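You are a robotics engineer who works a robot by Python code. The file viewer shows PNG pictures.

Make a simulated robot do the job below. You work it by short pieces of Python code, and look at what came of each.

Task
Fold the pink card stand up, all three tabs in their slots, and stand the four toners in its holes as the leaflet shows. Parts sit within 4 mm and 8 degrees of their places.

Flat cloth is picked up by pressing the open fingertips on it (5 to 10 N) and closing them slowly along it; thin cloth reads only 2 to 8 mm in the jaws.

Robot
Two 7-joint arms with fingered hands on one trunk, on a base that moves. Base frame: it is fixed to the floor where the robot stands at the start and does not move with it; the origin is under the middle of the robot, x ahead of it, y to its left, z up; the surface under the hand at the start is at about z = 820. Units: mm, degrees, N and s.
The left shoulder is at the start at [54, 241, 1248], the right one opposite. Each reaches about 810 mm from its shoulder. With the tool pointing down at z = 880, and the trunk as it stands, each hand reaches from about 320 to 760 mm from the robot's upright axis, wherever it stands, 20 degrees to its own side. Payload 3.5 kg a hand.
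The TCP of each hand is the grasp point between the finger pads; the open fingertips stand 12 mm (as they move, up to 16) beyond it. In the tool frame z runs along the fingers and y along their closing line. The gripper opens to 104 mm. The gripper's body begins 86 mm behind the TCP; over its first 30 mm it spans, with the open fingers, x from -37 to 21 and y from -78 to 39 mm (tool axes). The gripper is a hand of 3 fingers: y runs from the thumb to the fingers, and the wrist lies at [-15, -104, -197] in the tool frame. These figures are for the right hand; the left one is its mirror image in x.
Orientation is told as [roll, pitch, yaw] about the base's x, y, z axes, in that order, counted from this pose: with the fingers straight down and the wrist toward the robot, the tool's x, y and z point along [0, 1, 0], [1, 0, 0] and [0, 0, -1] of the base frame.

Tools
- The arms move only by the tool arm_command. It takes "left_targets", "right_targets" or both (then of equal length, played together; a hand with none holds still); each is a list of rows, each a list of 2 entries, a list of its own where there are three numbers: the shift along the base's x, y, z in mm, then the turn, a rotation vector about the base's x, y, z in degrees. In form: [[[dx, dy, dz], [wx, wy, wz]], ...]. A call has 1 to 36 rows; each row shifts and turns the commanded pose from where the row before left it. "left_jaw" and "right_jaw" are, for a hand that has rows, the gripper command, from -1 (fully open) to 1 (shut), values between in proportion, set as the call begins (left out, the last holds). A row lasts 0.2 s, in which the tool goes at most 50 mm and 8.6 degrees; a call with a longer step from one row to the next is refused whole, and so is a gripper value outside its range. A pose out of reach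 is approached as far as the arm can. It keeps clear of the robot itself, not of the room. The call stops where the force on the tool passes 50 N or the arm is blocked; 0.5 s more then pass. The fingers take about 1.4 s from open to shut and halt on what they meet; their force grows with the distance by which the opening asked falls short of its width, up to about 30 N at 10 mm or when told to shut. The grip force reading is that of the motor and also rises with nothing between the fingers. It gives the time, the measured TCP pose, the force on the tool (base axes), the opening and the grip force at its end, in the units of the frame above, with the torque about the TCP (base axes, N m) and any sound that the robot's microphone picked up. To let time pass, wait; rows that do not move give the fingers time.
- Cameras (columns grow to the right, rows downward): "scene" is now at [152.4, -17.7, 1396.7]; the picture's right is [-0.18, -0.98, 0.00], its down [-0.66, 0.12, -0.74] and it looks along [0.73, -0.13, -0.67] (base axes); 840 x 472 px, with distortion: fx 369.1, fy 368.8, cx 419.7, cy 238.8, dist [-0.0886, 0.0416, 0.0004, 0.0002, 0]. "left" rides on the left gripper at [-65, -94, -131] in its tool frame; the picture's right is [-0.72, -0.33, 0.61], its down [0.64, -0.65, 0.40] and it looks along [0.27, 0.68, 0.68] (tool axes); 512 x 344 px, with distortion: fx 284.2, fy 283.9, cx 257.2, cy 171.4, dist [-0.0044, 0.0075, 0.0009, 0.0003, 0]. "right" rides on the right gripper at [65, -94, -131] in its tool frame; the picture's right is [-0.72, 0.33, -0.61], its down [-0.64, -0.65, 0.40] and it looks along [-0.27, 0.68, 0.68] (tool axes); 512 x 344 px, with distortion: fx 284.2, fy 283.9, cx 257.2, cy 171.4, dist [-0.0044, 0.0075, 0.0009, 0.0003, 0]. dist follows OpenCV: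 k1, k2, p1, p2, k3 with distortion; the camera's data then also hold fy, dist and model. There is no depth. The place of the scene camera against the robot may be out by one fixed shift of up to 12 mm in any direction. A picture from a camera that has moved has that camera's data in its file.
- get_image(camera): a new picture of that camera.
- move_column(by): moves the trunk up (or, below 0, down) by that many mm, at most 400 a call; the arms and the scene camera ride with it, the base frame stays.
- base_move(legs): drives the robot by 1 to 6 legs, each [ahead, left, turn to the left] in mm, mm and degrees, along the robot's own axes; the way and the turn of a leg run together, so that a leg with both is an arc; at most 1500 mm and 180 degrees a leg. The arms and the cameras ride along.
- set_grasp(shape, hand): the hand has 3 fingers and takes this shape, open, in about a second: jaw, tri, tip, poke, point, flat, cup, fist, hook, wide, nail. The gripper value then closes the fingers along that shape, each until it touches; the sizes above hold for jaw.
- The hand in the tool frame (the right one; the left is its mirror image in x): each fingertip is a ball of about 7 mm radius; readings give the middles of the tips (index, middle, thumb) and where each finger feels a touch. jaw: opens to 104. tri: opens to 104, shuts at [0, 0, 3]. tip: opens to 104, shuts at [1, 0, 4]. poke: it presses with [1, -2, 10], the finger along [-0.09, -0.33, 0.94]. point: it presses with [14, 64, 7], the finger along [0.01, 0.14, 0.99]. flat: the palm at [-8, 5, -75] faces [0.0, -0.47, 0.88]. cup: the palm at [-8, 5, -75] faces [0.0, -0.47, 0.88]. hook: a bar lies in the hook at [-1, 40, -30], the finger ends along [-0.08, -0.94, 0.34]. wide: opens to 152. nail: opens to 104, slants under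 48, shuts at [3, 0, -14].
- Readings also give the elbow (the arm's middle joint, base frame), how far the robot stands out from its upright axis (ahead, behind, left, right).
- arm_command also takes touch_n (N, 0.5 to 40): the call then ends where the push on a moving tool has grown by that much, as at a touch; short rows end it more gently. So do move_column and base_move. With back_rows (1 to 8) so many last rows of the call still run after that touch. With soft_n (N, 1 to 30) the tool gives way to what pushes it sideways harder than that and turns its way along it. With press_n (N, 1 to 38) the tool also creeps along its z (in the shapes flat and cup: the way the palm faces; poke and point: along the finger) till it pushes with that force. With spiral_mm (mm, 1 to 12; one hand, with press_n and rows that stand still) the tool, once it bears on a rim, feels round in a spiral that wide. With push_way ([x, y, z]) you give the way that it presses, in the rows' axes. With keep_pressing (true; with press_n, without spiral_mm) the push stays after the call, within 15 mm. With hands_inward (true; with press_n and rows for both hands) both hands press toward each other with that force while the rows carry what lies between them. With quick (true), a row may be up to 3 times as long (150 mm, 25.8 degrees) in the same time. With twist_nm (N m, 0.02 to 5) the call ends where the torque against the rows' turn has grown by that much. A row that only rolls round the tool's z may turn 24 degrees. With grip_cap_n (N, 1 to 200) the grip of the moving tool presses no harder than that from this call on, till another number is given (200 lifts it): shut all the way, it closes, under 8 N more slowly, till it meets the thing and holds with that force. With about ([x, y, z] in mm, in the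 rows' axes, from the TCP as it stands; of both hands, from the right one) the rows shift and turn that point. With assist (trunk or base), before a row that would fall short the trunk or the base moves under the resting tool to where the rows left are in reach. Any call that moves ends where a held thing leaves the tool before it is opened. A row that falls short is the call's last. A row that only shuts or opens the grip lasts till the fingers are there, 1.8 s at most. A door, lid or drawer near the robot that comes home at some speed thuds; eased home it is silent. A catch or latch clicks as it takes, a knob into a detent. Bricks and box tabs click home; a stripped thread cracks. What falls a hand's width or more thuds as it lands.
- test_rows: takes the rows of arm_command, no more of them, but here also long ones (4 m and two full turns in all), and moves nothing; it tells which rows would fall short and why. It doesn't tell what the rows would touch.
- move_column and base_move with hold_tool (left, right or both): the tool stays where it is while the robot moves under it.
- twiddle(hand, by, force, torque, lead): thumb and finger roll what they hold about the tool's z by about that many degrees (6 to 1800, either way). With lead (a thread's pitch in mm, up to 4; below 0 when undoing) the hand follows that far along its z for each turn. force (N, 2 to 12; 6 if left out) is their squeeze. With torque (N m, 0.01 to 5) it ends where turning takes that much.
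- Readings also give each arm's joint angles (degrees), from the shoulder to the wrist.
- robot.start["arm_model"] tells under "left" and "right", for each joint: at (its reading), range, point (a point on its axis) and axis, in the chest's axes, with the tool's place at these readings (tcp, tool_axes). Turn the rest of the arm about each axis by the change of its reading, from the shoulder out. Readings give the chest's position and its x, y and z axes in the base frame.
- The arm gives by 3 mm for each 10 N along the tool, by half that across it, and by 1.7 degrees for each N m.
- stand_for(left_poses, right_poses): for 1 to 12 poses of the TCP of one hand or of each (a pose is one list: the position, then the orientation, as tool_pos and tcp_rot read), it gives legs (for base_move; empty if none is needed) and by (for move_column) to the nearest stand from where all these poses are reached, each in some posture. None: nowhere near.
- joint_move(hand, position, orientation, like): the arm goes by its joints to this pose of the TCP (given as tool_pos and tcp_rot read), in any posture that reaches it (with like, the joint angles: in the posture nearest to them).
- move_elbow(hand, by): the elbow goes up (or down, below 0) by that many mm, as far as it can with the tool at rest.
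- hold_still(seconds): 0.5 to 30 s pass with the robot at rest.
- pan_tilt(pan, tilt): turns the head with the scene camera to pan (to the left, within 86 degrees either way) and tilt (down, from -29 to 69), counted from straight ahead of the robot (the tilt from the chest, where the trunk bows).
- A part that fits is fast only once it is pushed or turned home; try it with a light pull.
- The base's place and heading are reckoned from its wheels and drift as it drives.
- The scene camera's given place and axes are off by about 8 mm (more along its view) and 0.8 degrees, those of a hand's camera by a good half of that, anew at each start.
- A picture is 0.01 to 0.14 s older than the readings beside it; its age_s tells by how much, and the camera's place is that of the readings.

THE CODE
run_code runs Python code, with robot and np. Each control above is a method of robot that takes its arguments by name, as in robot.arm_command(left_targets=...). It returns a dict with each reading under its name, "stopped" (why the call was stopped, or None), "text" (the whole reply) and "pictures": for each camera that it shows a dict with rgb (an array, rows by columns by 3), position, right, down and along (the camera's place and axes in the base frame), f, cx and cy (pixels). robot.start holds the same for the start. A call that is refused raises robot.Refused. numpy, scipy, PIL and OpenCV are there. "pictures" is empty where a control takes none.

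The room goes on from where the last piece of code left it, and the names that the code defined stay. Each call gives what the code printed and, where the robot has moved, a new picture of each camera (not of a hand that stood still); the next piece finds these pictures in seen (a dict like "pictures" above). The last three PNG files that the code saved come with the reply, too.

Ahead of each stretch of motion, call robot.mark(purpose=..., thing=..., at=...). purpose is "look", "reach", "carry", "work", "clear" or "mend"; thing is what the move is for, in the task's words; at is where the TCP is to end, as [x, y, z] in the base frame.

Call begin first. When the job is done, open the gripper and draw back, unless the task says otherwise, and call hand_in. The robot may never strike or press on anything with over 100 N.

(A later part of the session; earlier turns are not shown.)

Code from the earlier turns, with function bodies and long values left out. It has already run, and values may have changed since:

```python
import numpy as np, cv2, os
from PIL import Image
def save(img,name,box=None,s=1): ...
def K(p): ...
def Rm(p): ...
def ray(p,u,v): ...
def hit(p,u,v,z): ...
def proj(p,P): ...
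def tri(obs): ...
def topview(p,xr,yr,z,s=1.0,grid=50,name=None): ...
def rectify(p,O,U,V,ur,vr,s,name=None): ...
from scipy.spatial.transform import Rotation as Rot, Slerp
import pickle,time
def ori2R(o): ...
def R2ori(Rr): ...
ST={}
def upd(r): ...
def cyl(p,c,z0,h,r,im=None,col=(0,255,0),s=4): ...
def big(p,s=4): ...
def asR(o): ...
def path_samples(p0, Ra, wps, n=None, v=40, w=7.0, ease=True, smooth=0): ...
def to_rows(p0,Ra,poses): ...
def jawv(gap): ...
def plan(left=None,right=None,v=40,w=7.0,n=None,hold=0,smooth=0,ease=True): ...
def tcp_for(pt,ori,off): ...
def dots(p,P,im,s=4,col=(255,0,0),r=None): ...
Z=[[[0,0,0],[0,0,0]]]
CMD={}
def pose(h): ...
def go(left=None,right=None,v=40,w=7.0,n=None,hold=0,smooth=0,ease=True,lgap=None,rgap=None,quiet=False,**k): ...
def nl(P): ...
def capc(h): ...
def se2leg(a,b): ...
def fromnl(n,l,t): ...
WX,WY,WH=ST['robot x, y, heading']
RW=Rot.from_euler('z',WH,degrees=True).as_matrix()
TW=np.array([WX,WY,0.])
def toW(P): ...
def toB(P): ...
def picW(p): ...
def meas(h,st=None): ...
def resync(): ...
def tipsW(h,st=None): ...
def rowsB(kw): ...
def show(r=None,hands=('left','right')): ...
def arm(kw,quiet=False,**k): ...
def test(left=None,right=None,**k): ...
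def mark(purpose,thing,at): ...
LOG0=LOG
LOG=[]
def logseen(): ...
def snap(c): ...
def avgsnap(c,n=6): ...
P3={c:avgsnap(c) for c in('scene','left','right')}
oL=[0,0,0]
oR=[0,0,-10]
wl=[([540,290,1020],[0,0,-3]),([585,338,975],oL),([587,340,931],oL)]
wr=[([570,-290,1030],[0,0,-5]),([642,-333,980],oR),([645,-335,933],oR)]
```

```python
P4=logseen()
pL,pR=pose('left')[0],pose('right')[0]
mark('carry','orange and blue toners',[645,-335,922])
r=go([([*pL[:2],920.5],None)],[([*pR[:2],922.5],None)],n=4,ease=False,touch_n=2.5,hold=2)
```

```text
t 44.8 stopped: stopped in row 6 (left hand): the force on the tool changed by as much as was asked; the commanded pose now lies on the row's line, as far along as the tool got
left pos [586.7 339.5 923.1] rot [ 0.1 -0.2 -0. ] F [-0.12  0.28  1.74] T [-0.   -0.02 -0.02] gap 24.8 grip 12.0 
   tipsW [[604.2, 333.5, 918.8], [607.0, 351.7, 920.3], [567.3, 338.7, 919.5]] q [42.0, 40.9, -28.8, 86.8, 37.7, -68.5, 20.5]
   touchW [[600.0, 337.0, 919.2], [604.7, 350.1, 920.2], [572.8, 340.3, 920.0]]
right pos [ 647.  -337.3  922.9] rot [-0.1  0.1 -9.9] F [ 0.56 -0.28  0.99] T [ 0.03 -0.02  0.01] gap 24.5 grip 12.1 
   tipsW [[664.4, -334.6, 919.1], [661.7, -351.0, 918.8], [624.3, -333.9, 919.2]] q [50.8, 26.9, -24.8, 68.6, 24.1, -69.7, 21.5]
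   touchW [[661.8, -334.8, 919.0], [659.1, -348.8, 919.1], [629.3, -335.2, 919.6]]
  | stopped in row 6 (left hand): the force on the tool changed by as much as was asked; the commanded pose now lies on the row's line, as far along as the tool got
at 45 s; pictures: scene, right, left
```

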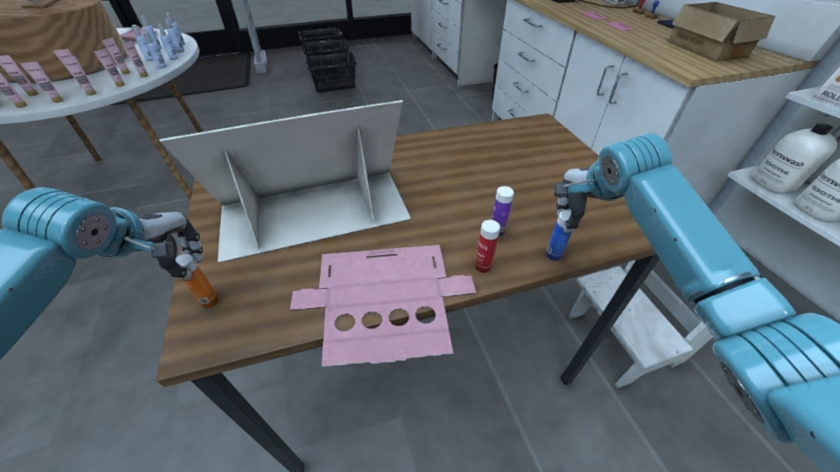

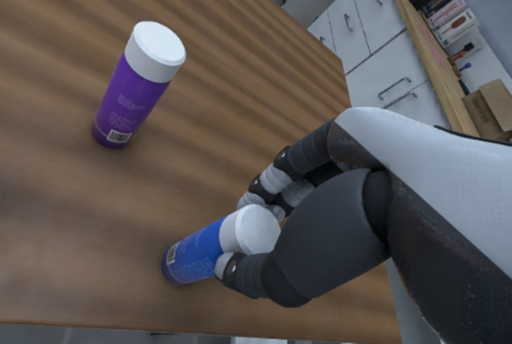

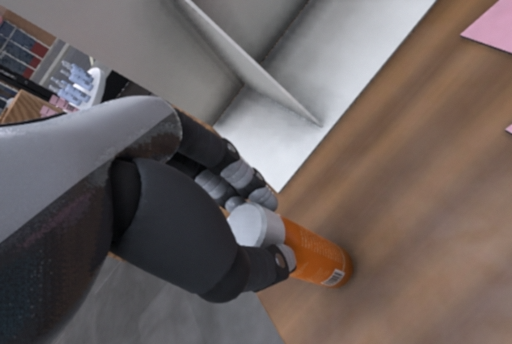

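```python
P5=logseen()
TON={}
for h,nm in(('left','orange'),('right','blue')):
    p,Ra=meas(h); c,_=capc(h); TON[nm]=(p+Ra@np.array([*c,0]))[:2]; print(nm,TON[nm])
from scipy.optimize import least_squares
# start-side pictures: match on the leaflet plane
ims=[e for e in LOG0 if abs(e['st']['robot x, y, heading'][2])<1]
print([(e['cam'],e['st']['time_s']) for e in ims])
a=np.radians(26); U=np.array([np.sin(a),-np.cos(a),0]); N=np.array([np.cos(a),np.sin(a),0]); t=np.radians(30)
V=N*np.sin(t)+np.array([0,0,np.cos(t)]); O=np.array([628,-63,824.])
sift=cv2.SIFT_create(contrastThreshold=0.02)
feats=[]
for e in ims:
    im=rectify(e['p'],O,U,V,(-10,450),(-10,350),1.5)
    g=cv2.GaussianBlur(cv2.cvtColor(im,cv2.COLOR_RGB2GRAY),(0,0),1.2)
    kp,de=sift.detectAndCompute(g,None); feats.append((np.array([k.pt for k in kp]),de,im))
def unrect(p,pt): return proj(p,O+np.outer(pt[:,0]/1.5-10,U)+np.outer(350-pt[:,1]/1.5,V))
MATCH=[]
bf=cv2.BFMatcher()
for i in range(len(ims)):
    for j in range(i+1,len(ims)):
        if feats[i][1] is None or feats[j][1] is None: continue
        if np.linalg.norm(ims[i]['p']['position']-ims[j]['p']['position'])<15: continue
        m=[x for x,y in bf.knnMatch(feats[i][1],feats[j][1],k=2) if x.distance<0.75*y.distance]
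        A=np.array([feats[i][0][x.queryIdx] for x in m]).reshape(-1,2); B=np.array([feats[j][0][x.trainIdx] for x in m]).reshape(-1,2)
        ok=np.linalg.norm(A-B,axis=1)<45; A,B=A[ok],B[ok]
        if len(A)<10: continue
        Hh,inl=cv2.findHomography(A,B,cv2.RANSAC,1.5)
        if Hh is None or inl.sum()<10: continue
        A,B=A[inl.ravel()>0],B[inl.ravel()>0]
        MATCH.append((i,j,unrect(ims[i]['p'],A),unrect(ims[j]['p'],B)))
print([(i,j,len(A)) for i,j,A,B in MATCH])
save(np.vstack([np.hstack([f[2] for f in feats[k:k+3]]) for k in (0,3)]),'a.png',s=0.7)
```

```text
orange [587.05777921 345.4979354 ]
blue [ 644.28912704 -339.6195626 ]
[('scene', 0.0), ('right', 0.0), ('left', 0.0), ('scene', 1.8), ('scene', 4.2), ('scene', 7.9), ('right', 7.9), ('left', 7.9), ('scene', 11.6), ('right', 11.6), ('left', 11.6), ('left', 13.5), ('right', 13.5), ('scene', 18.0), ('right', 18.0), ('left', 18.0)]
[(0, 1, 89), (0, 4, 110), (0, 6, 36), (0, 7, 38), (0, 9, 35), (0, 10, 13), (0, 11, 17), (0, 12, 36), (0, 14, 114), (0, 15, 16), (1, 4, 141), (1, 5, 51), (1, 6, 69), (1, 7, 50), (1, 8, 66), (1, 9, 86), (1, 10, 27), (1, 11, 27), (1, 12, 86), (1, 13, 89), (1, 14, 95), (1, 15, 15), (4, 5, 79), (4, 6, 106), (4, 7, 39), (4, 8, 93), (4, 9, 81), (4, 10, 25), (4, 11, 23), (4, 12, 80), (4, 13, 103), (4, 14, 118), (4, 15, 16), (5, 6, 39), (5, 7, 22), (5, 9, 45), (5, 10, 13), (5, 11, 11), (5, 12, 38), (5, 14, 89), (5, 15, 15), (6, 7, 39), (6, 8, 46), (6, 9, 69), (6, 10, 36), (6, 11, 37), (6, 12, 71), (6, 13, 47), (6, 14, 103), (6, 15, 15), (7, 8, 19), (7, 9, 27), (7, 10, 34), (7, 11, 31), (7, 12, 26), (7, 13, 29), (7, 14, 47), (7, 15, 15), (8, 9, 43), (8, 10, 14), (8, 11, 12), (8, 12, 33), (8, 14, 96), (8, 15, 16), (9, 10, 27), (9, 11, 22), (9, 13, 24), (9, 14, 62), (10, 12, 23), (10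, 13, 11), (10, 14, 25), (10, 15, 18), (11, 12, 18), (11, 13, 12), (11, 14, 26), (11, 15, 19), (12, 13, 29), (12, 14, 60), (12, 15, 11), (13, 14, 106), (13, 15, 14), (14, 15, 18)]
at 45 s; pictures: a.png
```

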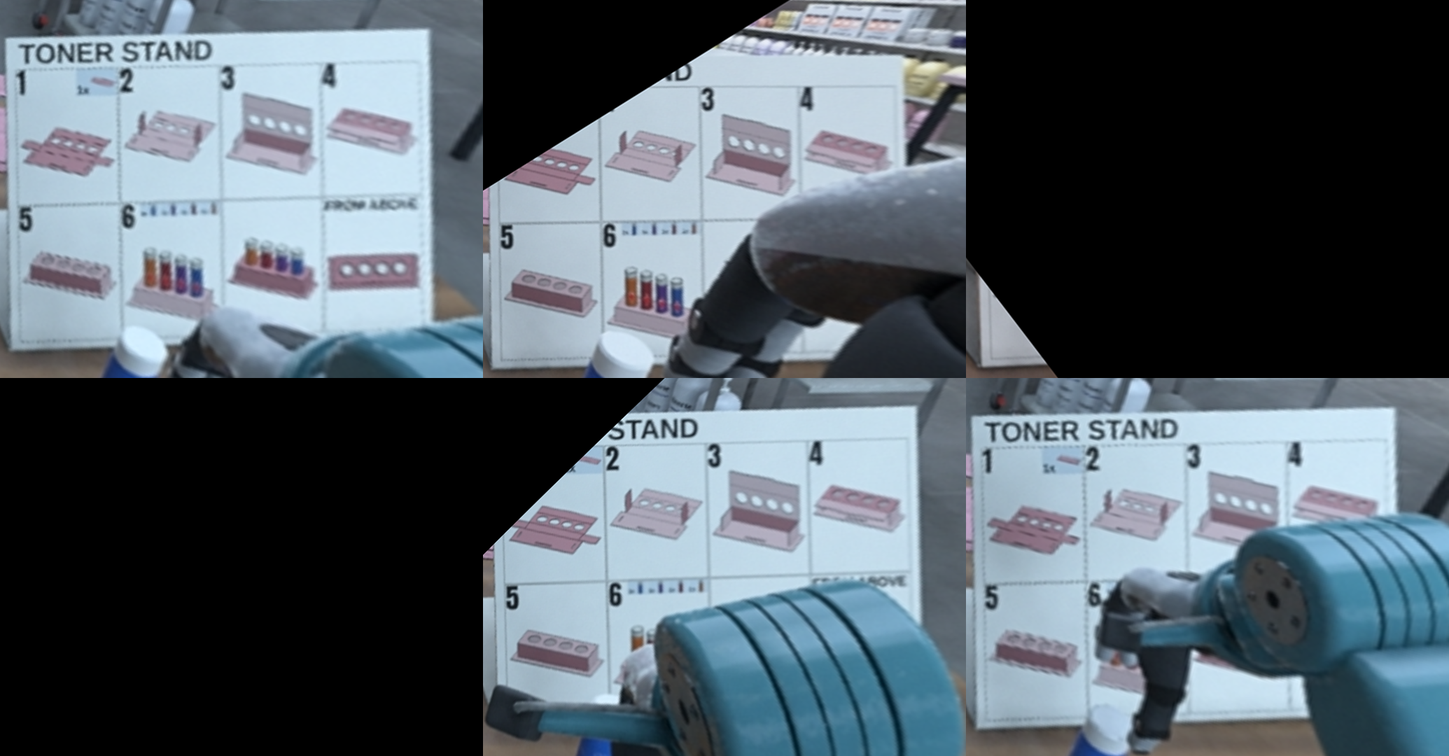

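```python
def corr(p,c,extra=None):
    q=dict(p); Rc=Rm(p)
    U_,_,Vt=np.linalg.svd(Rc); Rc=U_@Vt
    c=np.array(c,float)+(0 if extra is None else extra)
    q['position']=np.array(p['position'],float)+Rc.T@c[:3]
    R2=Rot.from_rotvec(np.radians(c[3:])).as_matrix().T@Rc
    q['right'],q['down'],q['along']=R2; return q
def und(p,uv): return cv2.undistortPoints(np.array(uv,float).reshape(-1,1,2),K(p),np.array(p['dist'],float)).reshape(-1,2)
def rays_n(p,xn): return np.c_[xn,np.ones(len(xn))]@Rm(p)
tv={'scene':dict(FL=(183,234),FR=(832,218),RL=(191,466),RR=(836,452),LWf=(60,478),LWr=(64,586),RWf=(968,454),RWr=(971,565),EL=(244,893),ER=(810,879),h1=(331,680),h2=(457,676),h3=(583,672),h4=(709,670),sL=(235,359),sR=(786,345),sF=(509,275)),
'left':dict(FL=(217,248),FR=(865,229),RL=(224,480),RR=(872,460),RWf=(1003,461),RWr=(1005,573),EL=(275,901),h1=(364,689),h2=(490,685),h3=(616,681),h4=(743,678),sL=(268,371),sR=(820,355),sF=(542,288)),
'right':dict(FL=(212,266),FR=(845,248),RL=(218,491),RR=(850,474),LWf=(90,500),LWr=(94,608),RWf=(978,475),RWr=(981,583),ER=(824,887),h1=(355,696),h2=(478,692),h3=(602,689),h4=(725,685),sL=(262,386),sR=(800,370),sF=(529,304))}
names=list(tv['scene'])
# tracks: name -> list of (image key, uv)
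IM={('s',i):e for i,e in enumerate(ims)}
for c in P3: IM[('P3',c)]=dict(cam=c,p=P3[c])
for c in P4: IM[('P4',c)]=dict(cam=c,p=P4[c])
TR={n:[] for n in names}
for c in tv:
    for n,(cc,rr) in tv[c].items(): TR[n].append((('P3',c),proj(P3[c],[780-rr/2.6,220-cc/2.6,824])[0]))
TR['FL'].append((('P4','left'),np.array([463.,40.])))
TR['lb']=[(('P3','scene'),np.array([410.5,218.5])),(('P3','left'),np.array([260+304/5-.5,309/5-.5])),(('P3','right'),np.array([1139/5-.5,532/5-.5]))]
TR['lc']=[(('s',6),np.array([131.,181.7])),(('s',1),np.array([169.5,123])),(('s',7),np.array([407.3,162.3])),(('s',2),np.array([461,43.]))]
TR['ld']=[(('s',6),np.array([176.3,69.5])),(('s',1),np.array([179.7,36.3])),(('s',2),np.array([340,49.]))]
TIPOBS=[(('s',6),'right',0,(1037/4-.5,728/4-.5)),(('s',6),'right',1,(1106/4-.5,789/4-.5)),(('s',7),'left',0,((371+648)/4-.5,714/4-.5)),(('s',7),'left',1,((305+648)/4-.5,768/4-.5))]
keys=list(IM); cams=['scene','left','right']
rng=np.random.default_rng(0)
M2=[]
for i,j,A,B in MATCH:
    k=rng.choice(len(A),min(len(A),14),replace=False); M2.append((i,j,und(ims[i]['p'],A[k]),B[k]))
tn=list(TR)
X0=np.array([tri([(IM[k]['p'],*uv) for k,uv in TR[n]])[0] for n in tn])
def unpack(x):
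    C=dict(zip(cams,x[:18].reshape(3,6))); pl=x[18:21]; zt=x[21]; off=x[22:25]; E=x[25:25+6*len(keys)].reshape(-1,6); X=x[25+6*len(keys):].reshape(-1,3)
    return C,pl,zt,off,E,X
def res(x,verbose=False):
    C,pl,zt,off,E,X=unpack(x)
    PP={k:corr(IM[k]['p'],C[IM[k]['cam']],E[i]) for i,k in enumerate(keys)}
    nrm=np.cross(U,V)+pl[0]*U/100+pl[1]*V/100; O2=O+pl[2]*np.cross(U,V)
    r1=[]
    for i,j,An,B in M2:
        p=PP[('s',i)]; d=rays_n(p,An); tt=((O2-p['position'])@nrm)/(d@nrm)
        r1.append((proj(PP[('s',j)],p['position']+d*tt[:,None])-B).ravel()/1.2)
    r2=[(proj(PP[k],X[m])[0]-uv)/0.4 for m,n in enumerate(tn) for k,uv in TR[n]]
    r3=[np.array([(X[tn.index(n),2]-zt)/0.4 for n in('FL','FR','RL','RR','sL','sR','sF')]+[(X[tn.index(n),2]-zt)/1.5 for n in('lb','lc','ld')])]
    r4=[]
    for k,h,f,uv in TIPOBS:
        st=IM[k]['st']; o=off*np.array([1 if h=='right' else -1,1,1])
        Xt=np.array(st[h+'_tool_pos'])+ori2R(st[h+'_tcp_rot'])@(np.array(st[h+'_fingertips'][f])+o)
        r4.append((proj(corr(IM[k]['p'],C[h]),Xt)[0]-uv)/1.0)
    pr=[C['scene']/[9,9,10,.6,.6,.6],C['left']/[3,3,4,.35,.35,.35],C['right']/[3,3,4,.35,.35,.35],off/1.2,(E/[.5,.5,.5,.12,.12,.12]).ravel(),[(zt-823)/4]]
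    if verbose: print([round(float(np.sqrt(np.mean(np.concatenate(r)**2))),2) for r in(r1,r2,r3,r4)])
    return np.concatenate(r1+r2+r3+r4+pr)
x0=np.r_[np.zeros(21),823,np.zeros(3+6*len(keys)),X0.ravel()]
t0=time.time(); sol=least_squares(res,x0,loss='soft_l1',x_scale='jac',max_nfev=12); print(time.time()-t0)
res(x0,1);res(sol.x,1)
C,pl,zt,off,E,X=unpack(sol.x); np.set_printoptions(suppress=True,linewidth=170)
for c in C: print(c,C[c].round(2))
print('zt',zt,'off',off.round(1),'pl',pl.round(1))
for n,xx in zip(tn,X): print(n,xx.round(1))
cov=np.linalg.pinv(sol.jac.T@sol.jac); print(np.sqrt(np.diag(cov))[:25].round(2))
```

```text
30.330432176589966
[6.52, 4.9, 26.94, 1.78]
[0.32, 1.9, 5.68, 0.48]
scene [ 0.91  3.86  1.84 -0.29  0.07 -0.08]
left [-0.1   0.02  1.66 -0.03 -0.05  0.07]
right [ 0.94 -1.16 -2.94  0.17  0.16  0.03]
zt 831.4042588514576 off [ 0.1 -0.1  0.1] pl [2.  0.6 0.5]
FL [677.8 140.1 829.8]
FR [ 679.9 -103.1  833. ]
RL [588.8 136.1 834.8]
RR [ 591.8 -104.4  835.8]
LWf [601.5 202.1 811. ]
LWr [556.8 198.  811.9]
RWf [ 589.2 -151.3  838.8]
RWr [ 548.4 -152.1  838.7]
EL [424.  114.5 851.6]
ER [441.4 -95.2 819. ]
h1 [510.1  83.2 832. ]
h2 [510.5  36.  833.8]
h3 [511.8 -10.8 833.8]
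h4 [511.5 -57.  836.2]
sL [628.9 119.3 833.2]
sR [632.  -85.8 834.5]
sF [659.8  17.1 832.7]
lb [763.4 -49.1 834.7]
lc [629.  -61.3 828.1]
ld [792.8  26.8 829.8]
[1.54 2.56 2.56 0.21 0.14 0.15 1.13 0.95 2.66 0.17 0.18 0.14 1.06 1.   2.64 0.18 0.16 0.15 0.48 0.44 3.05 3.26 0.69 1.06 1.13]
at 45 s; pictures: none, as the robot has not moved
```

```python
def gn(res,x,it=4,eps=1e-3,rob=3.0):
    x=x.copy()
    for k in range(it):
        r=res(x); J=np.empty((len(r),len(x)))
        for i in range(len(x)):
            y=x.copy(); y[i]+=eps; J[:,i]=(res(y)-r)/eps
        w=np.ones(len(r)) if k<1 else 1/np.sqrt(np.maximum(1,np.abs(r)/rob))
        Jw=J*w[:,None]
        x=x-np.linalg.lstsq(Jw,r*w,rcond=None)[0]
    return x,np.linalg.pinv(Jw.T@Jw)
xs,cov=gn(res,x0,4)
res(xs,1)
C,pl,zt,off,E,X=unpack(xs)
for c in C: print(c,C[c].round(2))
print('zt',zt,'off',off.round(1),'pl',pl.round(1))
for n,xx in zip(tn,X): print(n,xx.round(1))
print(np.sqrt(np.diag(cov))[:25].round(2)); print(np.abs(E).max(0).round(2))
```

```text
[0.29, 0.49, 0.29, 0.56]
scene [ 2.93  3.32  4.39 -0.48 -0.02 -0.25]
left [ 0.75 -0.44  4.74 -0.1  -0.32  0.14]
right [ 1.1  -2.3  -1.81  0.19  0.15 -0.07]
zt 825.0276563671777 off [ 0.5  0.4 -0.1] pl [ 3.1  0.  -0.5]
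FL [682.5 140.9 825. ]
FR [ 689.6 -104.6  824.9]
RL [594.6 138.1 825. ]
RR [ 601.5 -106.8  825.1]
LWf [591.5 188.3 823.9]
LWr [549.5 186.4 824.5]
RWf [ 601.8 -156.7  824.2]
RWr [ 559.7 -157.9  823.9]
EL [435.5 118.4 821.6]
ER [442.4 -96.9 820.2]
h1 [514.8  84.8 825.2]
h2 [516.2  37.1 825.6]
h3 [517.9 -10.7 825.1]
h4 [519.  -58.4 825.4]
sL [635.7 121.4 825. ]
sR [641.7 -87.4 825. ]
sF [667.4  17.7 825. ]
lb [776.  -49.5 825. ]
lc [631.8 -60.9 824.8]
ld [796.5  28.1 826.4]
[1.05 1.9  1.71 0.14 0.1  0.11 1.02 0.82 1.83 0.14 0.14 0.11 0.96 0.86 1.75 0.14 0.13 0.11 0.4  0.38 1.92 1.96 0.63 1.03 1.09]
[0.48 0.91 0.77 0.44 0.22 0.11]
at 45 s; pictures: none, as the robot has not moved
```

```python
CAL={c:C[c].copy() for c in C}
def cal(c,p):
    if p.get('cal'): return p
    q=corr(picW(p),CAL[c]); q['cal']=True; return q
def logseen():
    o={}
    for c,p in seen.items():
        LOG.append(dict(cam=c,p=picW(p),st=dict(ST))); o[c]=cal(c,p)
    return o
def look(cs=('scene','left','right'),n=4):
    o={}
    for c in cs:
        ps=[picW(robot.get_image(camera=c)['pictures'][c]) for i in range(n if c!='scene' else 2)]
        p=dict(ps[-1]); p['rgb']=np.mean([q['rgb'].astype(float) for q in ps],0).round().astype(np.uint8)
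        LOG.append(dict(cam=c,p=p,st=dict(ST))); o[c]=cal(c,p)
    return o
ZT=823.; TH=2.
G=dict(bw=122.7,bd=88.,hw=104.4,wall=45.,wing=68.,w0=1.4,w1=43.5,t0=28.,t1=53.,tab=3.,top=70.,tw=107.7,front=44.,hu=36.,hr=18.,ftab=30.)
def Tm(Rr=np.eye(3),t=(0,0,0)):
    M=np.eye(4); M[:3,:3]=Rr; M[:3,3]=t; return M
def rot(ax,a): return Rot.from_euler(ax,a,degrees=True).as_matrix()
def frames(s):
    # mid-plane frames; s: x,y,yaw,a1,a2,a3,wl,wr (+z,pitch,roll)
    B=Tm(rot('z',s['yaw'])@rot('y',s.get('pitch',0))@rot('x',s.get('roll',0)),(s['x'],s['y'],ZT+TH/2+s.get('z',0)))
    Wl=B@Tm(rot('y',s['a1'])); Tp=Wl@Tm(rot('y',s['a2']),(-G['wall'],0,0)); Fr=Tp@Tm(rot('y',s['a3']),(-G['top'],0,0))
    return dict(base=B,wall=Wl,top=Tp,front=Fr,wl=Wl@Tm(rot('x',s['wl']),(0,G['hw'],0)),wr=Wl@Tm(rot('x',-s['wr']),(0,-G['hw'],0)))
def outlines():
    g=G; rect=lambda a,b,c,d:[(a,c),(b,c),(b,d),(a,d)]
    wing=[(-g['w0'],0),(-g['w0'],g['t0']),(-g['w0']+g['tab'],g['t0']),(-g['w0']+g['tab'],g['t1']),(-g['w0'],g['t1']),(-g['w0'],g['wing']),(-g['w1'],g['wing']),(-g['w1'],0)]
    tt=np.linspace(0,2*np.pi,13)[:-1]
    return dict(base=[rect(0,g['bd'],-g['bw'],g['bw']),rect(25,56.4,g['hw']-2,g['hw']+2),rect(25,56.4,-g['hw']-2,-g['hw']+2),rect(67.4,71.4,-31.5,31.5)],
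      wall=[rect(-g['wall'],0,-g['hw'],g['hw'])],wl=[wing],wr=[[(a,-b) for a,b in wing]],
      top=[rect(-g['top'],0,-g['tw'],g['tw'])]+[[(-g['hu']+g['hr']*np.cos(t),v+g['hr']*np.sin(t)) for t in tt] for v in(71.7,23.9,-23.9,-71.7)],
      front=[[(0,-g['tw']),(0,g['tw']),(-g['front'],g['tw']),(-g['front'],g['ftab']),(-g['front']-g['tab'],g['ftab']),(-g['front']-g['tab'],-g['ftab']),(-g['front'],-g['ftab']),(-g['front'],-g['tw'])]])
def cp(s,panel,P):
    M=frames(s)[panel]; return np.array(P,float)@M[:3,:3].T+M[:3,3]
def overlay(p,s,name,sc_=4,box=None,tips=True,panels=None,col=(0,255,0),pad=15,maxw=1400):
    F=frames(s); ol=outlines(); polys=[]
    for k in (panels or ol):
        M=F[k]; side=np.sign((p['position']-M[:3,3])@M[:3,2])
        for poly in ol[k]:
            Q=np.array(poly+poly[:1],float); Q=np.vstack([np.linspace(Q[i],Q[i+1],5) for i in range(len(Q)-1)])
            polys.append(proj(p,np.c_[Q,np.full(len(Q),side*TH/2)]@M[:3,:3].T+M[:3,3]))
    H_,W_=p['rgb'].shape[:2]
    if box is None:
        A=np.vstack(polys); A=A[A[:,0]>-9000]
        box=(int(max(0,A[:,0].min()-pad)),int(max(0,A[:,1].min()-pad)),int(min(W_,A[:,0].max()+pad)),int(min(H_,A[:,1].max()+pad)))
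        if box[2]-box[0]<30 or box[3]-box[1]<30: box=(0,0,W_,H_)
    k=min(maxw/(box[2]-box[0]),1100/(box[3]-box[1]),9)
    im=cv2.resize(np.ascontiguousarray(p['rgb'][box[1]:box[3],box[0]:box[2]]),None,fx=k,fy=k,interpolation=cv2.INTER_CUBIC)
    tf=lambda uv:(uv-np.array(box[:2])+0.5)*k-0.5
    if col is not None:
      for uv in polys:
        for i in range(len(uv)-1):
            if uv[i,0]>-2000 and uv[i+1,0]>-2000 and np.abs(uv[i:i+2]).max()<3000: cv2.line(im,tuple(map(int,tf(uv[i]).round())),tuple(map(int,tf(uv[i+1]).round())),col,1,cv2.LINE_AA)
    if tips:
        for h in('left','right'):
            for X in tipsW(h):
                d=(X-p['position'])@p['along']
                if d>30: 
                    uv=proj(p,X)[0]
                    if np.abs(uv).max()<3000: cv2.circle(im,tuple(map(int,tf(uv).round())),int(7*p['f']*k/d),(255,255,0),1,cv2.LINE_AA)
    if name: Image.fromarray(im).save(name); print(name,'box',box,'scale',round(k,3))
    return im
card=dict(x=598.05,y=15.65,yaw=1.63,a1=0,a2=0,a3=-5,wl=0,wr=0)
Q3={c:cal(c,P3[c]) for c in P3}
overlay(Q3['right'],card,'a.png'); overlay(Q3['left'],card,'b.png')
topview(cal('scene',P5['scene']),(380,820),(-420,420),ZT,1.7,50,'c.png');
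```

```text
a.png box (0, 3, 238, 262) scale 4.247
b.png box (262, 17, 512, 280) scale 4.183
at 45 s; pictures: a.png, b.png, c.png
```

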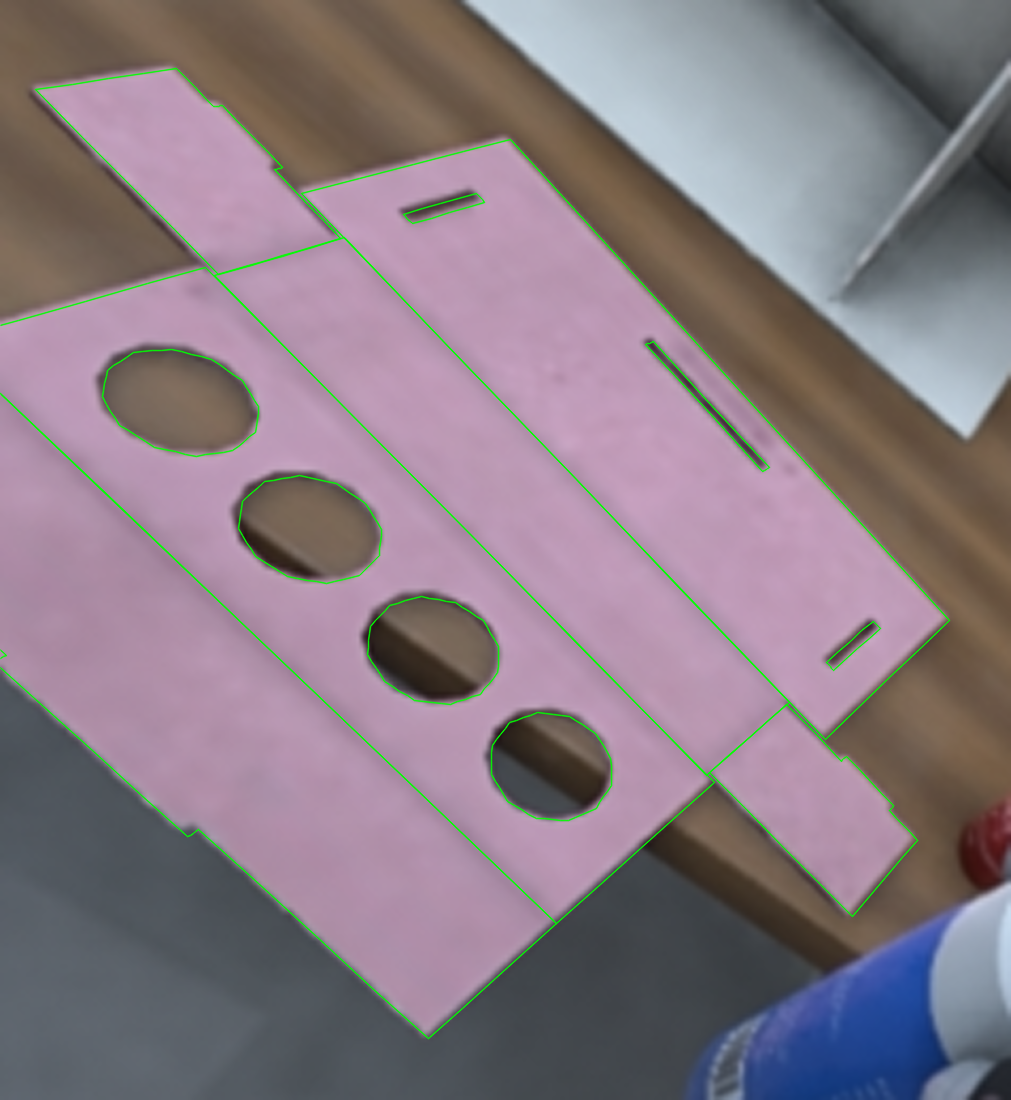

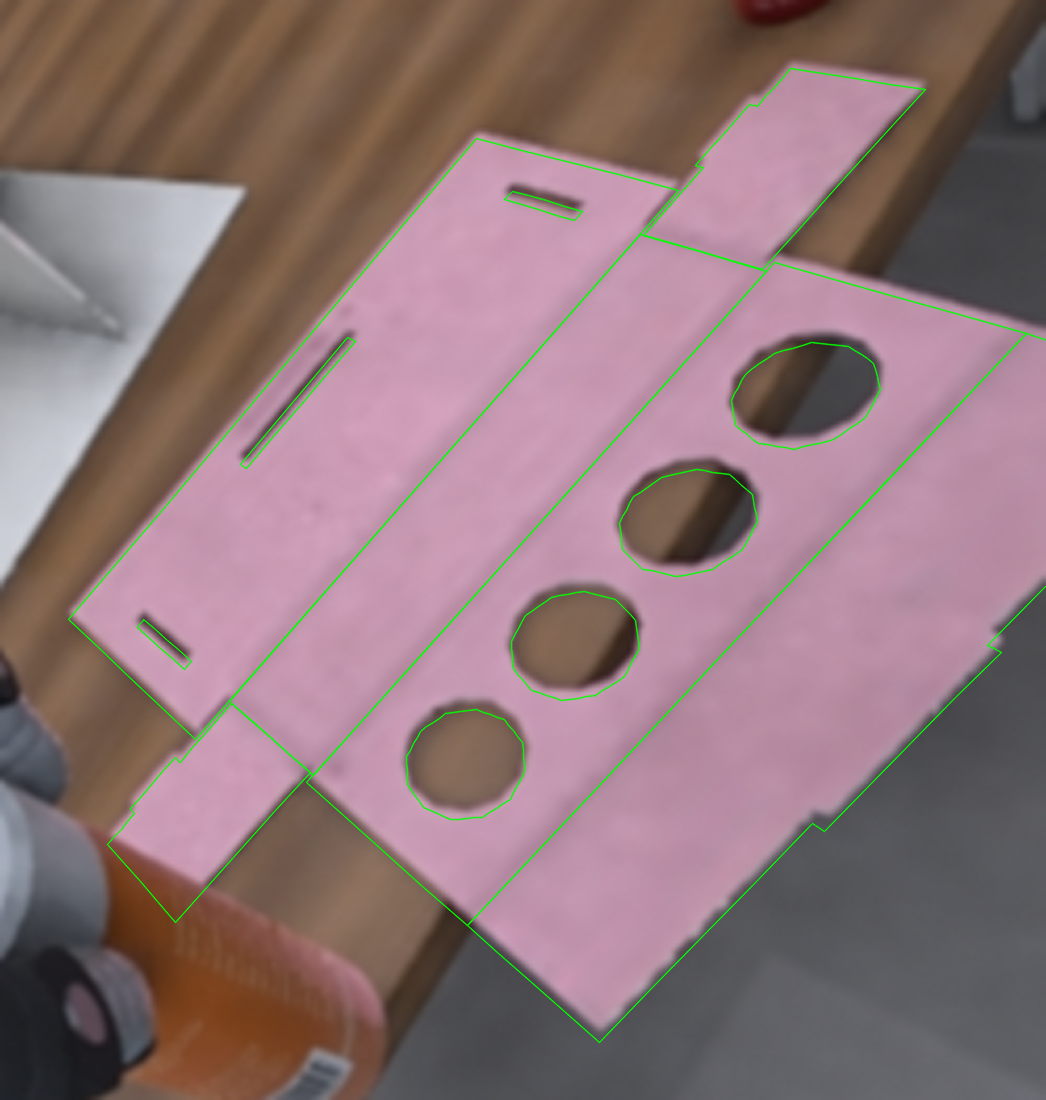

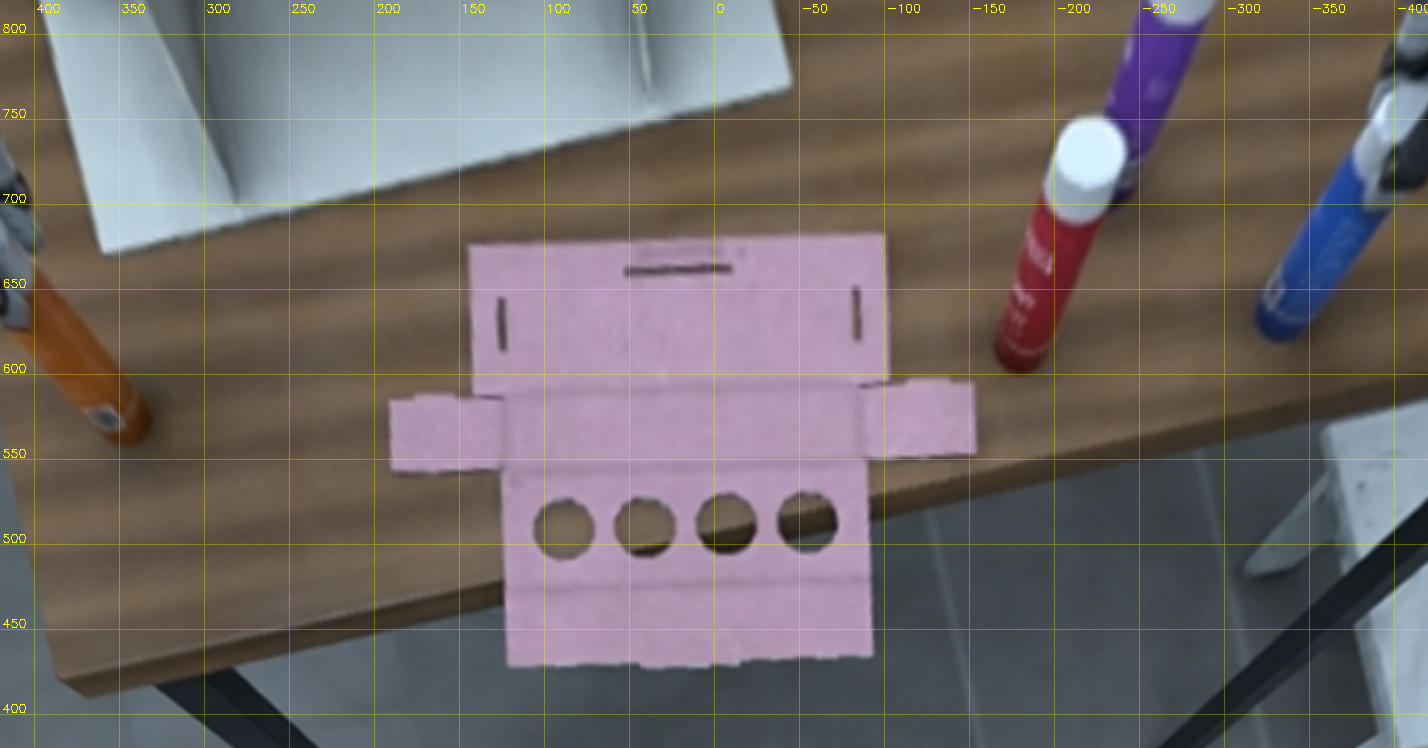

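```python
IM0=dict(IM)
def res2(x,verbose=False):
    sh=x[-3:]
    for k in keys:
        if IM0[k]['cam']=='scene':
            p=dict(IM0[k]['p']); p['position']=np.array(p['position'])+(sh if k[0]=='s' else sh@RW); IM[k]=dict(IM0[k],p=p)
    return np.r_[res(x[:-3],verbose),sh/7]
xs2,cov=gn(res2,np.r_[xs,0,0,0],3)
res2(xs2,1)
C,pl,zt,off,E,X=unpack(xs2[:-3]); SH=xs2[-3:]@RW
for c in C: print(c,C[c].round(2))
print('zt',zt,'off',off.round(1),'shift',xs2[-3:].round(1),np.sum(res2(xs2)**2),np.sum(res2(np.r_[xs,0,0,0])**2))
for n,xx in zip(tn,X): print(n,xx.round(1))
print(np.abs(E).max(0).round(2))
CAL={c:C[c].copy() for c in C}
def cal(c,p):
    if p.get('cal'): return p
    q=dict(picW(p))
    if c=='scene': q['position']=q['position']+SH
    q=corr(q,CAL[c]); q['cal']=True; return q
topview(cal('scene',P5['scene']),(380,820),(-420,420),ZT,1.7,50,'c.png');
```

```text
[0.28, 0.41, 0.26, 0.47]
scene [ 3.08 -0.36  2.28 -0.43  0.04 -0.18]
left [ 0.64 -0.01  4.52 -0.1  -0.26  0.11]
right [ 0.57 -2.02 -2.46  0.12  0.22  0.01]
zt 825.2557069990623 off [0.4 0.1 0.1] shift [-5.9  2.4 -2.8] 223.53677362239966 278.95965128125874
FL [682.4 140.3 825.2]
FR [ 689.3 -105.   825.2]
RL [594.7 137.4 825.3]
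RR [ 601.4 -107.2  825.3]
LWf [591.  186.9 825.3]
LWr [549.  184.9 826. ]
RWf [ 601.1 -156.8  825.2]
RWr [ 559.1 -158.   824.9]
EL [435.1 117.5 824.2]
ER [440.7 -97.  825.6]
h1 [514.6  84.  826.2]
h2 [516.   36.5 826.5]
h3 [517.6 -11.1 826. ]
h4 [518.7 -58.7 826.4]
sL [635.7 120.7 825.3]
sR [641.5 -87.8 825.3]
sF [667.3  17.1 825.3]
lb [775.3 -50.1 825.4]
lc [631.5 -60.9 824.3]
ld [796.7  27.9 825.9]
[0.4  0.47 0.4  0.19 0.1  0.09]
at 45 s; pictures: c.png
```

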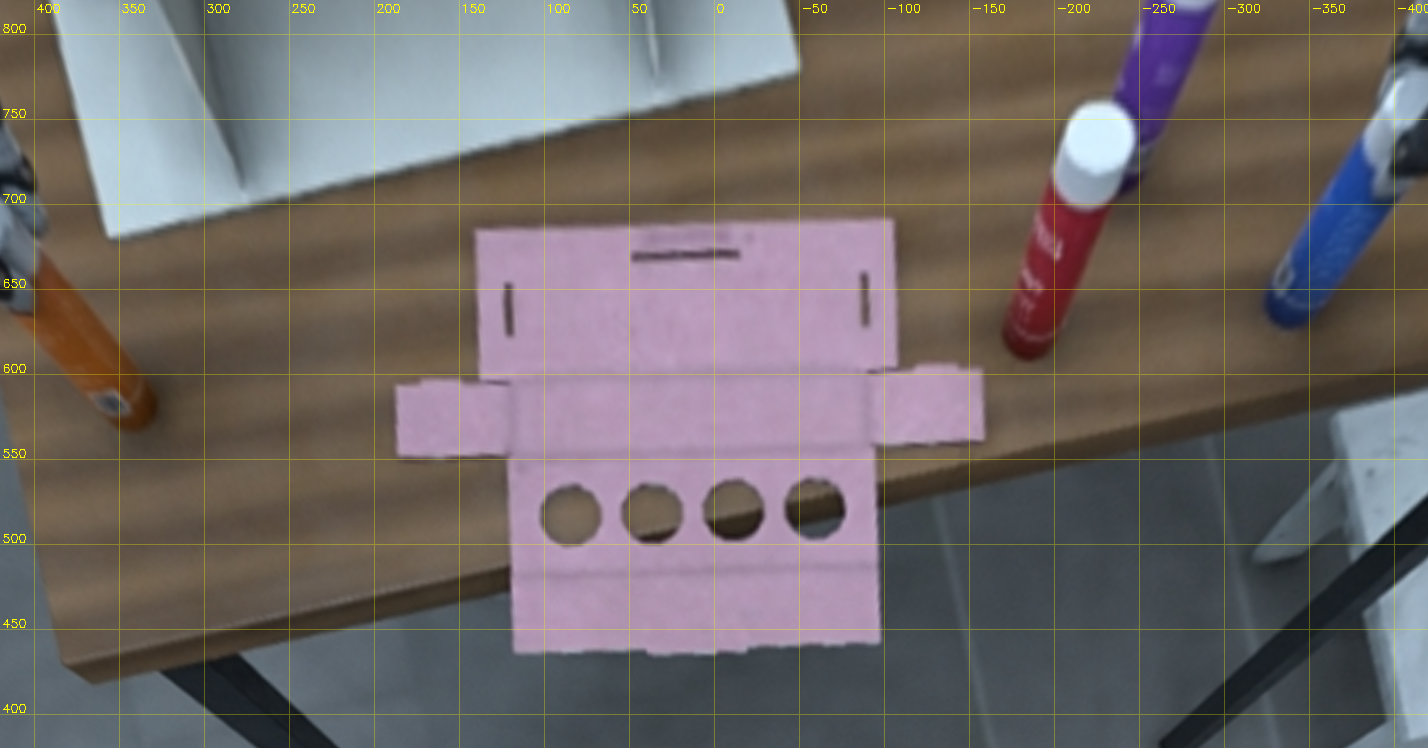

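```python
card=dict(x=598.05,y=15.1,yaw=1.6,a1=0,a2=0,a3=0,wl=0,wr=0); ZT=823.2
mark('clear','orange and blue toners',pose('right')[0]+[0,0,50])
arm(dict(left_targets=Z*3,right_targets=Z*3,left_jaw=jawv(58),right_jaw=jawv(58)),quiet=True)
pL,pR=pose('left')[0],pose('right')[0]
oH=[0,0,card['yaw']-80]
hp=cp(card,'base',[35,0,0])
wl=[(pL+[0,0,42],None),([595,250,975],[0,0,-22]),([625,60,900],[0,0,-68]),([hp[0],hp[1],852],oH)]
wr=[(pR+[0,0,42],None),([570,-325,970],[0,-5,5]),([470,-270,930],[0,-25,35])]
test(wl,wr)
mark('reach','pink card stand',[hp[0],hp[1],836])
r=go(wl,wr,v=38,smooth=1,lgap=104)
```

```text
left hand would fall short: row 13, 14 (row 13: the arm is stretched; short by 31.0 mm and 5.0 degrees; the last pose is in reach with the trunk moved by -150.0 mm; with assist the robot looks for a place from which the rows are in reach)
t 50.0 stopped: None
left pos [625.3  48.4 885.2] rot [ -0.1  -0.2 -71. ] F [-0.2   0.55 -0.5 ] T [0.03 0.03 0.01] gap 101.8 grip 0.0 
   tipsW [[638.2, -8.3, 882.7], [654.3, -3.9, 880.9], [606.2, 103.8, 883.0]] q [73.5, -4.4, -39.4, 13.6, 70.4, -62.2, -69.9]
right pos [ 477.  -271.9  933.6] rot [  0.4 -24.   32.7] F [-1.04 -0.61  0.5 ] T [ 0.01 -0.03 -0.01] gap 57.3 grip 0.0 
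   tipsW [[502.6, -248.9, 944.3], [511.8, -262.6, 944.8], [449.6, -289.2, 915.4]] q [3.1, 51.6, -8.3, 114.4, 64.2, -36.6, -14.9]
  | left hand out of reach, approached as far as the arm can: row 13 (row 13: the arm is stretched; short by 26.0 mm and 5.0 degrees)
at 50 s; pictures: scene, right, left
```

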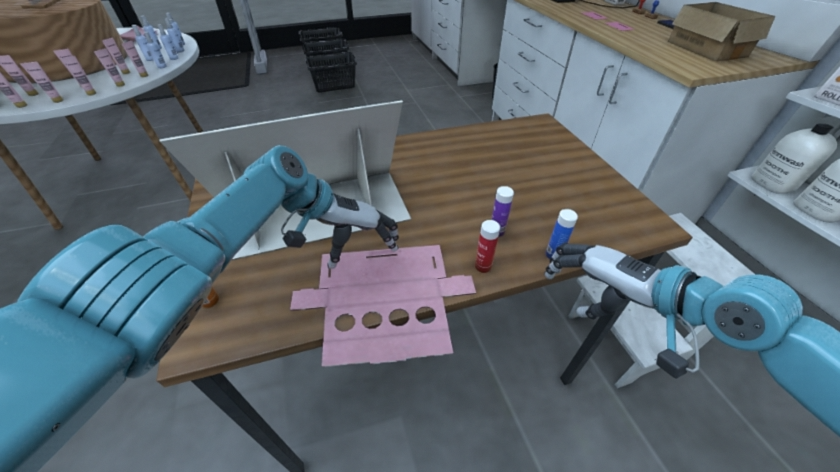

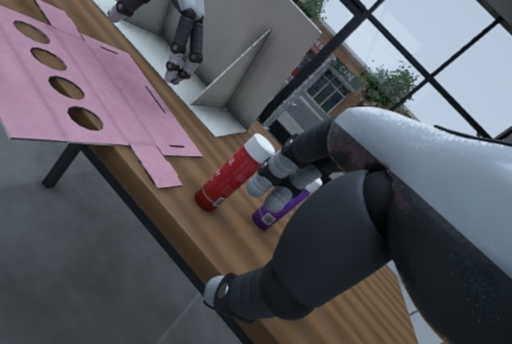

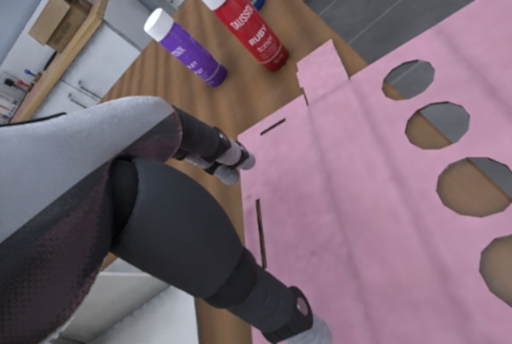

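```python
P6=logseen()
def test(left=None,right=None,quiet=False,**k):
    r=robot.test_rows(**rowsB(plan(left,right,**k))); t='\n'.join(l for l in r['text'].split('\n') if 'fingertips at' not in l)
    ok='every row is in reach' in t
    if not ok or not quiet: print(t)
    return ok
def go(left=None,right=None,v=40,w=7.0,n=None,hold=0,smooth=0,ease=True,lgap=None,rgap=None,quiet=False,force=False,**k):
    if not test(left,right,quiet=True,v=v,w=w,n=n,smooth=smooth,ease=ease) and not force: raise RuntimeError('not moved: rows fall short')
    kw=plan(left,right,v,w,n,hold,smooth,ease)
    if lgap is not None: kw['left_jaw']=jawv(lgap)
    if rgap is not None: kw['right_jaw']=jawv(rgap)
    return arm(kw,quiet,**k)
mark('reach','pink card stand',[hp[0],hp[1],836])
leg=se2leg([0,0,0],[88,-62,12]); print(leg)
r=upd(robot.base_move(legs=[leg],hold_tool='both')); resync(); print(r['stopped'],toW([*ST['robot x, y, heading'][:2],0]),ST['robot x, y, heading'][2]-WH)
r=upd(robot.move_column(by=-90,hold_tool='both')); resync(); show(r); print(ST['chest position'],ST['chest axes'],ST['stands out'])
```

```text
[81.18546376993496, -70.98853722798388, 12.000000000000002]
None [ 86.49510749 -62.85894034   0.        ] 11.5
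t 53.7 stopped: None
left pos [625.7  45.3 884.4] rot [  0.1   0.1 -71.2] F [0.63 0.08 0.3 ] T [0.03 0.   0.02] gap 101.8 grip 0.0 
   tipsW [[638.4, -11.4, 881.6], [654.6, -7.1, 879.8], [606.9, 100.8, 882.5]] q [59.1, 5.3, -46.2, 58.7, 66.2, -72.8, -50.6]
right pos [ 474.  -275.5  934. ] rot [  0.1 -24.1  33. ] F [-0.36  1.29 -0.7 ] T [-0.01  0.    0.  ] gap 57.3 grip 0.1 
   tipsW [[499.5, -252.4, 944.7], [508.8, -266.1, 945.3], [446.8, -293.0, 915.7]] q [-41.9, 40.0, 22.5, 143.5, 45.4, -34.9, -2.3]
  | right hand out of reach, approached as far as the arm can: row 1
[1458.0, 222.2, 1235.1] [[-0.9181, -0.3824, -0.1048], [0.3845, -0.9231, 0.0001], [-0.0968, -0.0402, 0.9945]] [604.0, 240.0, 324.0, 517.0]
at 54 s; pictures: scene
```

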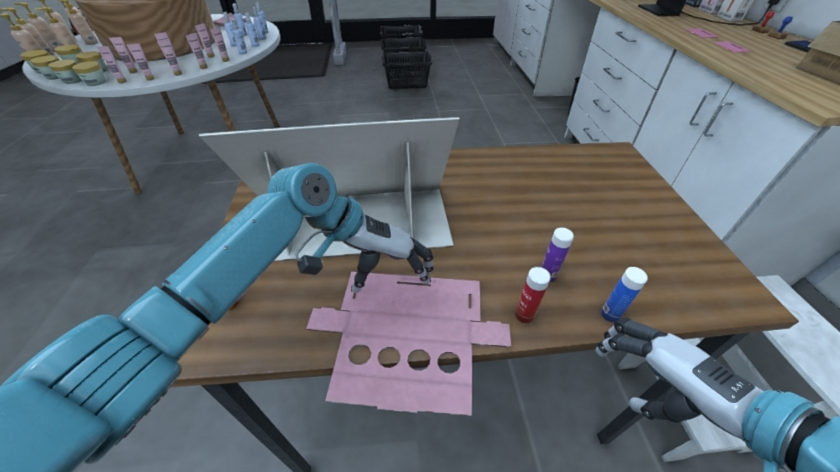

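```python
from scipy.ndimage import map_coordinates, gaussian_filter
def samples(step=4.0):
    out=[]; ol=outlines()
    for k in ol:
        if k=='wall': 
            continue
        for ip,poly in enumerate(ol[k]):
            Q=np.array(poly,float); ar=0.5*np.sum(Q[:,0]*np.roll(Q[:,1],-1)-np.roll(Q[:,0],-1)*Q[:,1])
            for i in range(len(Q)):
                a,b=Q[i],Q[(i+1)%len(Q)]; Ln=np.linalg.norm(b-a)
                if Ln<6: continue
                d=(b-a)/Ln; nrm=np.array([d[1],-d[0]])*np.sign(ar)*(1 if ip==0 else -1)
                m=max(1,int(Ln/step))
                for t in (np.arange(m)+0.5)/m:
                    q=a+(b-a)*t
                    if min(t,1-t)*Ln<1.9: continue
                    if ip==0:
                        if k=='base' and abs(q[0])<.1: continue
                        if k=='top' and (abs(q[0])<.1 or abs(q[0]+G['top'])<.1): continue
                        if k=='front' and abs(q[0])<.1: continue
                        if k in('wl','wr') and abs(q[1])<.1: continue
                    out.append((k,q,d,nrm))
    return out
def inpanel(k,q,mg=0.0):
    ol=outlines()[k]; Q=np.array(ol[0],float); lo=Q.min(0)-mg; hi=Q.max(0)+mg
    ins=(q[:,0]>lo[0])&(q[:,0]<hi[0])&(q[:,1]>lo[1])&(q[:,1]<hi[1])
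    if k=='top':
        for v in(71.7,23.9,-23.9,-71.7): ins&=np.hypot(q[:,0]+G['hu'],q[:,1]-v)>G['hr']-mg
    return ins
def edgepts(p,s,rng_,panels=None):
    F=frames(s); sm=[x for x in samples() if panels is None or x[0] in panels]; o=p['position']
    ks=np.array([x[0] for x in sm]); L=np.zeros((len(sm),3)); X=L.copy(); D=L.copy(); Nn=L.copy(); gr=np.zeros(len(sm))
    for i,(k,q,d,nm) in enumerate(sm):
        M=F[k]; h=(o-M[:3,3])@M[:3,2]; L[i]=[*q,np.sign(h)*TH/2]; X[i]=M[:3,:3]@L[i]+M[:3,3]; D[i]=M[:3,:2]@d; Nn[i]=M[:3,:2]@nm; gr[i]=abs(h)/np.linalg.norm(o-X[i])
    vis=gr>0.12
    for k,M in F.items():
        ol_=(o-M[:3,3])@M[:3,:3]; xl=(X-M[:3,3])@M[:3,:3]
        t=ol_[2]/(ol_[2]-xl[:,2]+1e-9); q=ol_[:2]+t[:,None]*(xl[:,:2]-ol_[:2])
        vis&=~((ks!=k)&(t>0)&(t<0.995)&inpanel(k,q,1.5))
    uv=proj(p,X); td=proj(p,X+D)-uv; td/=np.linalg.norm(td,axis=1)[:,None]+1e-9; nn=np.c_[td[:,1],-td[:,0]]
    nn*=np.sign(((proj(p,X+Nn)-uv)*nn).sum(1))[:,None]
    H_,W_=p['rgb'].shape[:2]; vis&=(uv[:,0]>4)&(uv[:,0]<W_-5)&(uv[:,1]>4)&(uv[:,1]<H_-5)
    if 'feat' not in p:
        f=p['rgb'].astype(float); p['feat']=gaussian_filter(0.5*f[...,0]+0.7*f[...,2]-0.7*f[...,1],0.6)
        p['pink']=gaussian_filter(np.minimum(f[...,0]-f[...,1],(f[...,2]-f[...,1])*1.3),1.0)
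    ts=np.arange(-rng_-1,rng_+1.01,0.25); xy=uv[:,None]+ts[None,:,None]*nn[:,None]
    pr=map_coordinates(p['feat'],[xy[...,1],xy[...,0]],order=1,mode='nearest'); g=-(pr[:,4:]-pr[:,:-4]); tt=ts[2:-2]
    j=g.argmax(1); gm=g.max(1); wv=np.clip(g-0.6*gm[:,None],0,None)*(np.abs(tt[None]-tt[j][:,None])<1.6); off=(wv*tt).sum(1)/(wv.sum(1)+1e-9)
    ins=uv+(off-2.5)[:,None]*nn; pk=map_coordinates(p['pink'],[ins[:,1],ins[:,0]],order=1,mode='nearest')
    vis&=(gm>5)&(np.abs(off)<rng_)&(pk>12)
    return ks[vis],L[vis],(uv+off[:,None]*nn)[vis],nn[vis]
def fit(PP,s,free,ranges=(7,4,2.5,1.5),panels=None,verbose=True,camfree=0.5):
    s=dict(s); cs=list(PP); ex=np.zeros((len(cs),3))
    for rg in ranges:
        ob={c:edgepts(PP[c],s,rg if c!='scene' else max(1.5,rg*0.6),panels) for c in cs}
        def f(x):
            s2=dict(s,**dict(zip(free,x[:len(free)]))); F=frames(s2); e=x[len(free):].reshape(-1,3); r=[]
            for ic,c in enumerate(cs):
                ks,L,uv,nn=ob[c]
                if len(ks)==0: continue
                X=np.zeros_like(L)
                for k in set(ks): m=ks==k; X[m]=L[m]@F[k][:3,:3].T+F[k][:3,3]
                r.append(((proj(PP[c],X+e[ic])-uv)*nn).sum(1))
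            return np.concatenate(r+[e.ravel()*0.8/camfree,(x[:len(free)]-x0_[:len(free)])*0.02])
        x0_=np.r_[[s.get(k,0) for k in free],ex.ravel()]
        so=least_squares(f,x0_,loss='cauchy',f_scale=max(0.5,rg/4)); s.update(zip(free,map(float,so.x[:len(free)]))); ex=so.x[len(free):].reshape(-1,3)
    if verbose: print({k:round(v,1) for k,v in s.items()},'n',{c:len(ob[c][0]) for c in cs},'med',round(float(np.median(np.abs(so.fun))),2),'ex',ex.round(1).tolist())
    return s
Q=look()
card=fit(Q,card,['x','y','yaw','a3','z'])
overlay(Q['left'],card,'a.png'); overlay(Q['scene'],card,'b.png'); overlay(Q['right'],card,'c.png');
```

```text
{'x': 598.3, 'y': 12.3, 'yaw': 1.4, 'a1': 0, 'a2': 0, 'a3': -3.7, 'wl': 0, 'wr': 0, 'z': -0.2} n {'scene': 427, 'left': 92, 'right': 18} med 0.14 ex [[0.0, -0.1, -0.1], [0.6, 2.2, 0.7], [-0.2, 0.0, -2.2]]
a.png box (223, 0, 512, 344) scale 3.198
b.png box (290, 255, 525, 429) scale 5.957
c.png box (0, 0, 220, 200) scale 5.5
at 54 s; pictures: a.png, b.png, c.png
```

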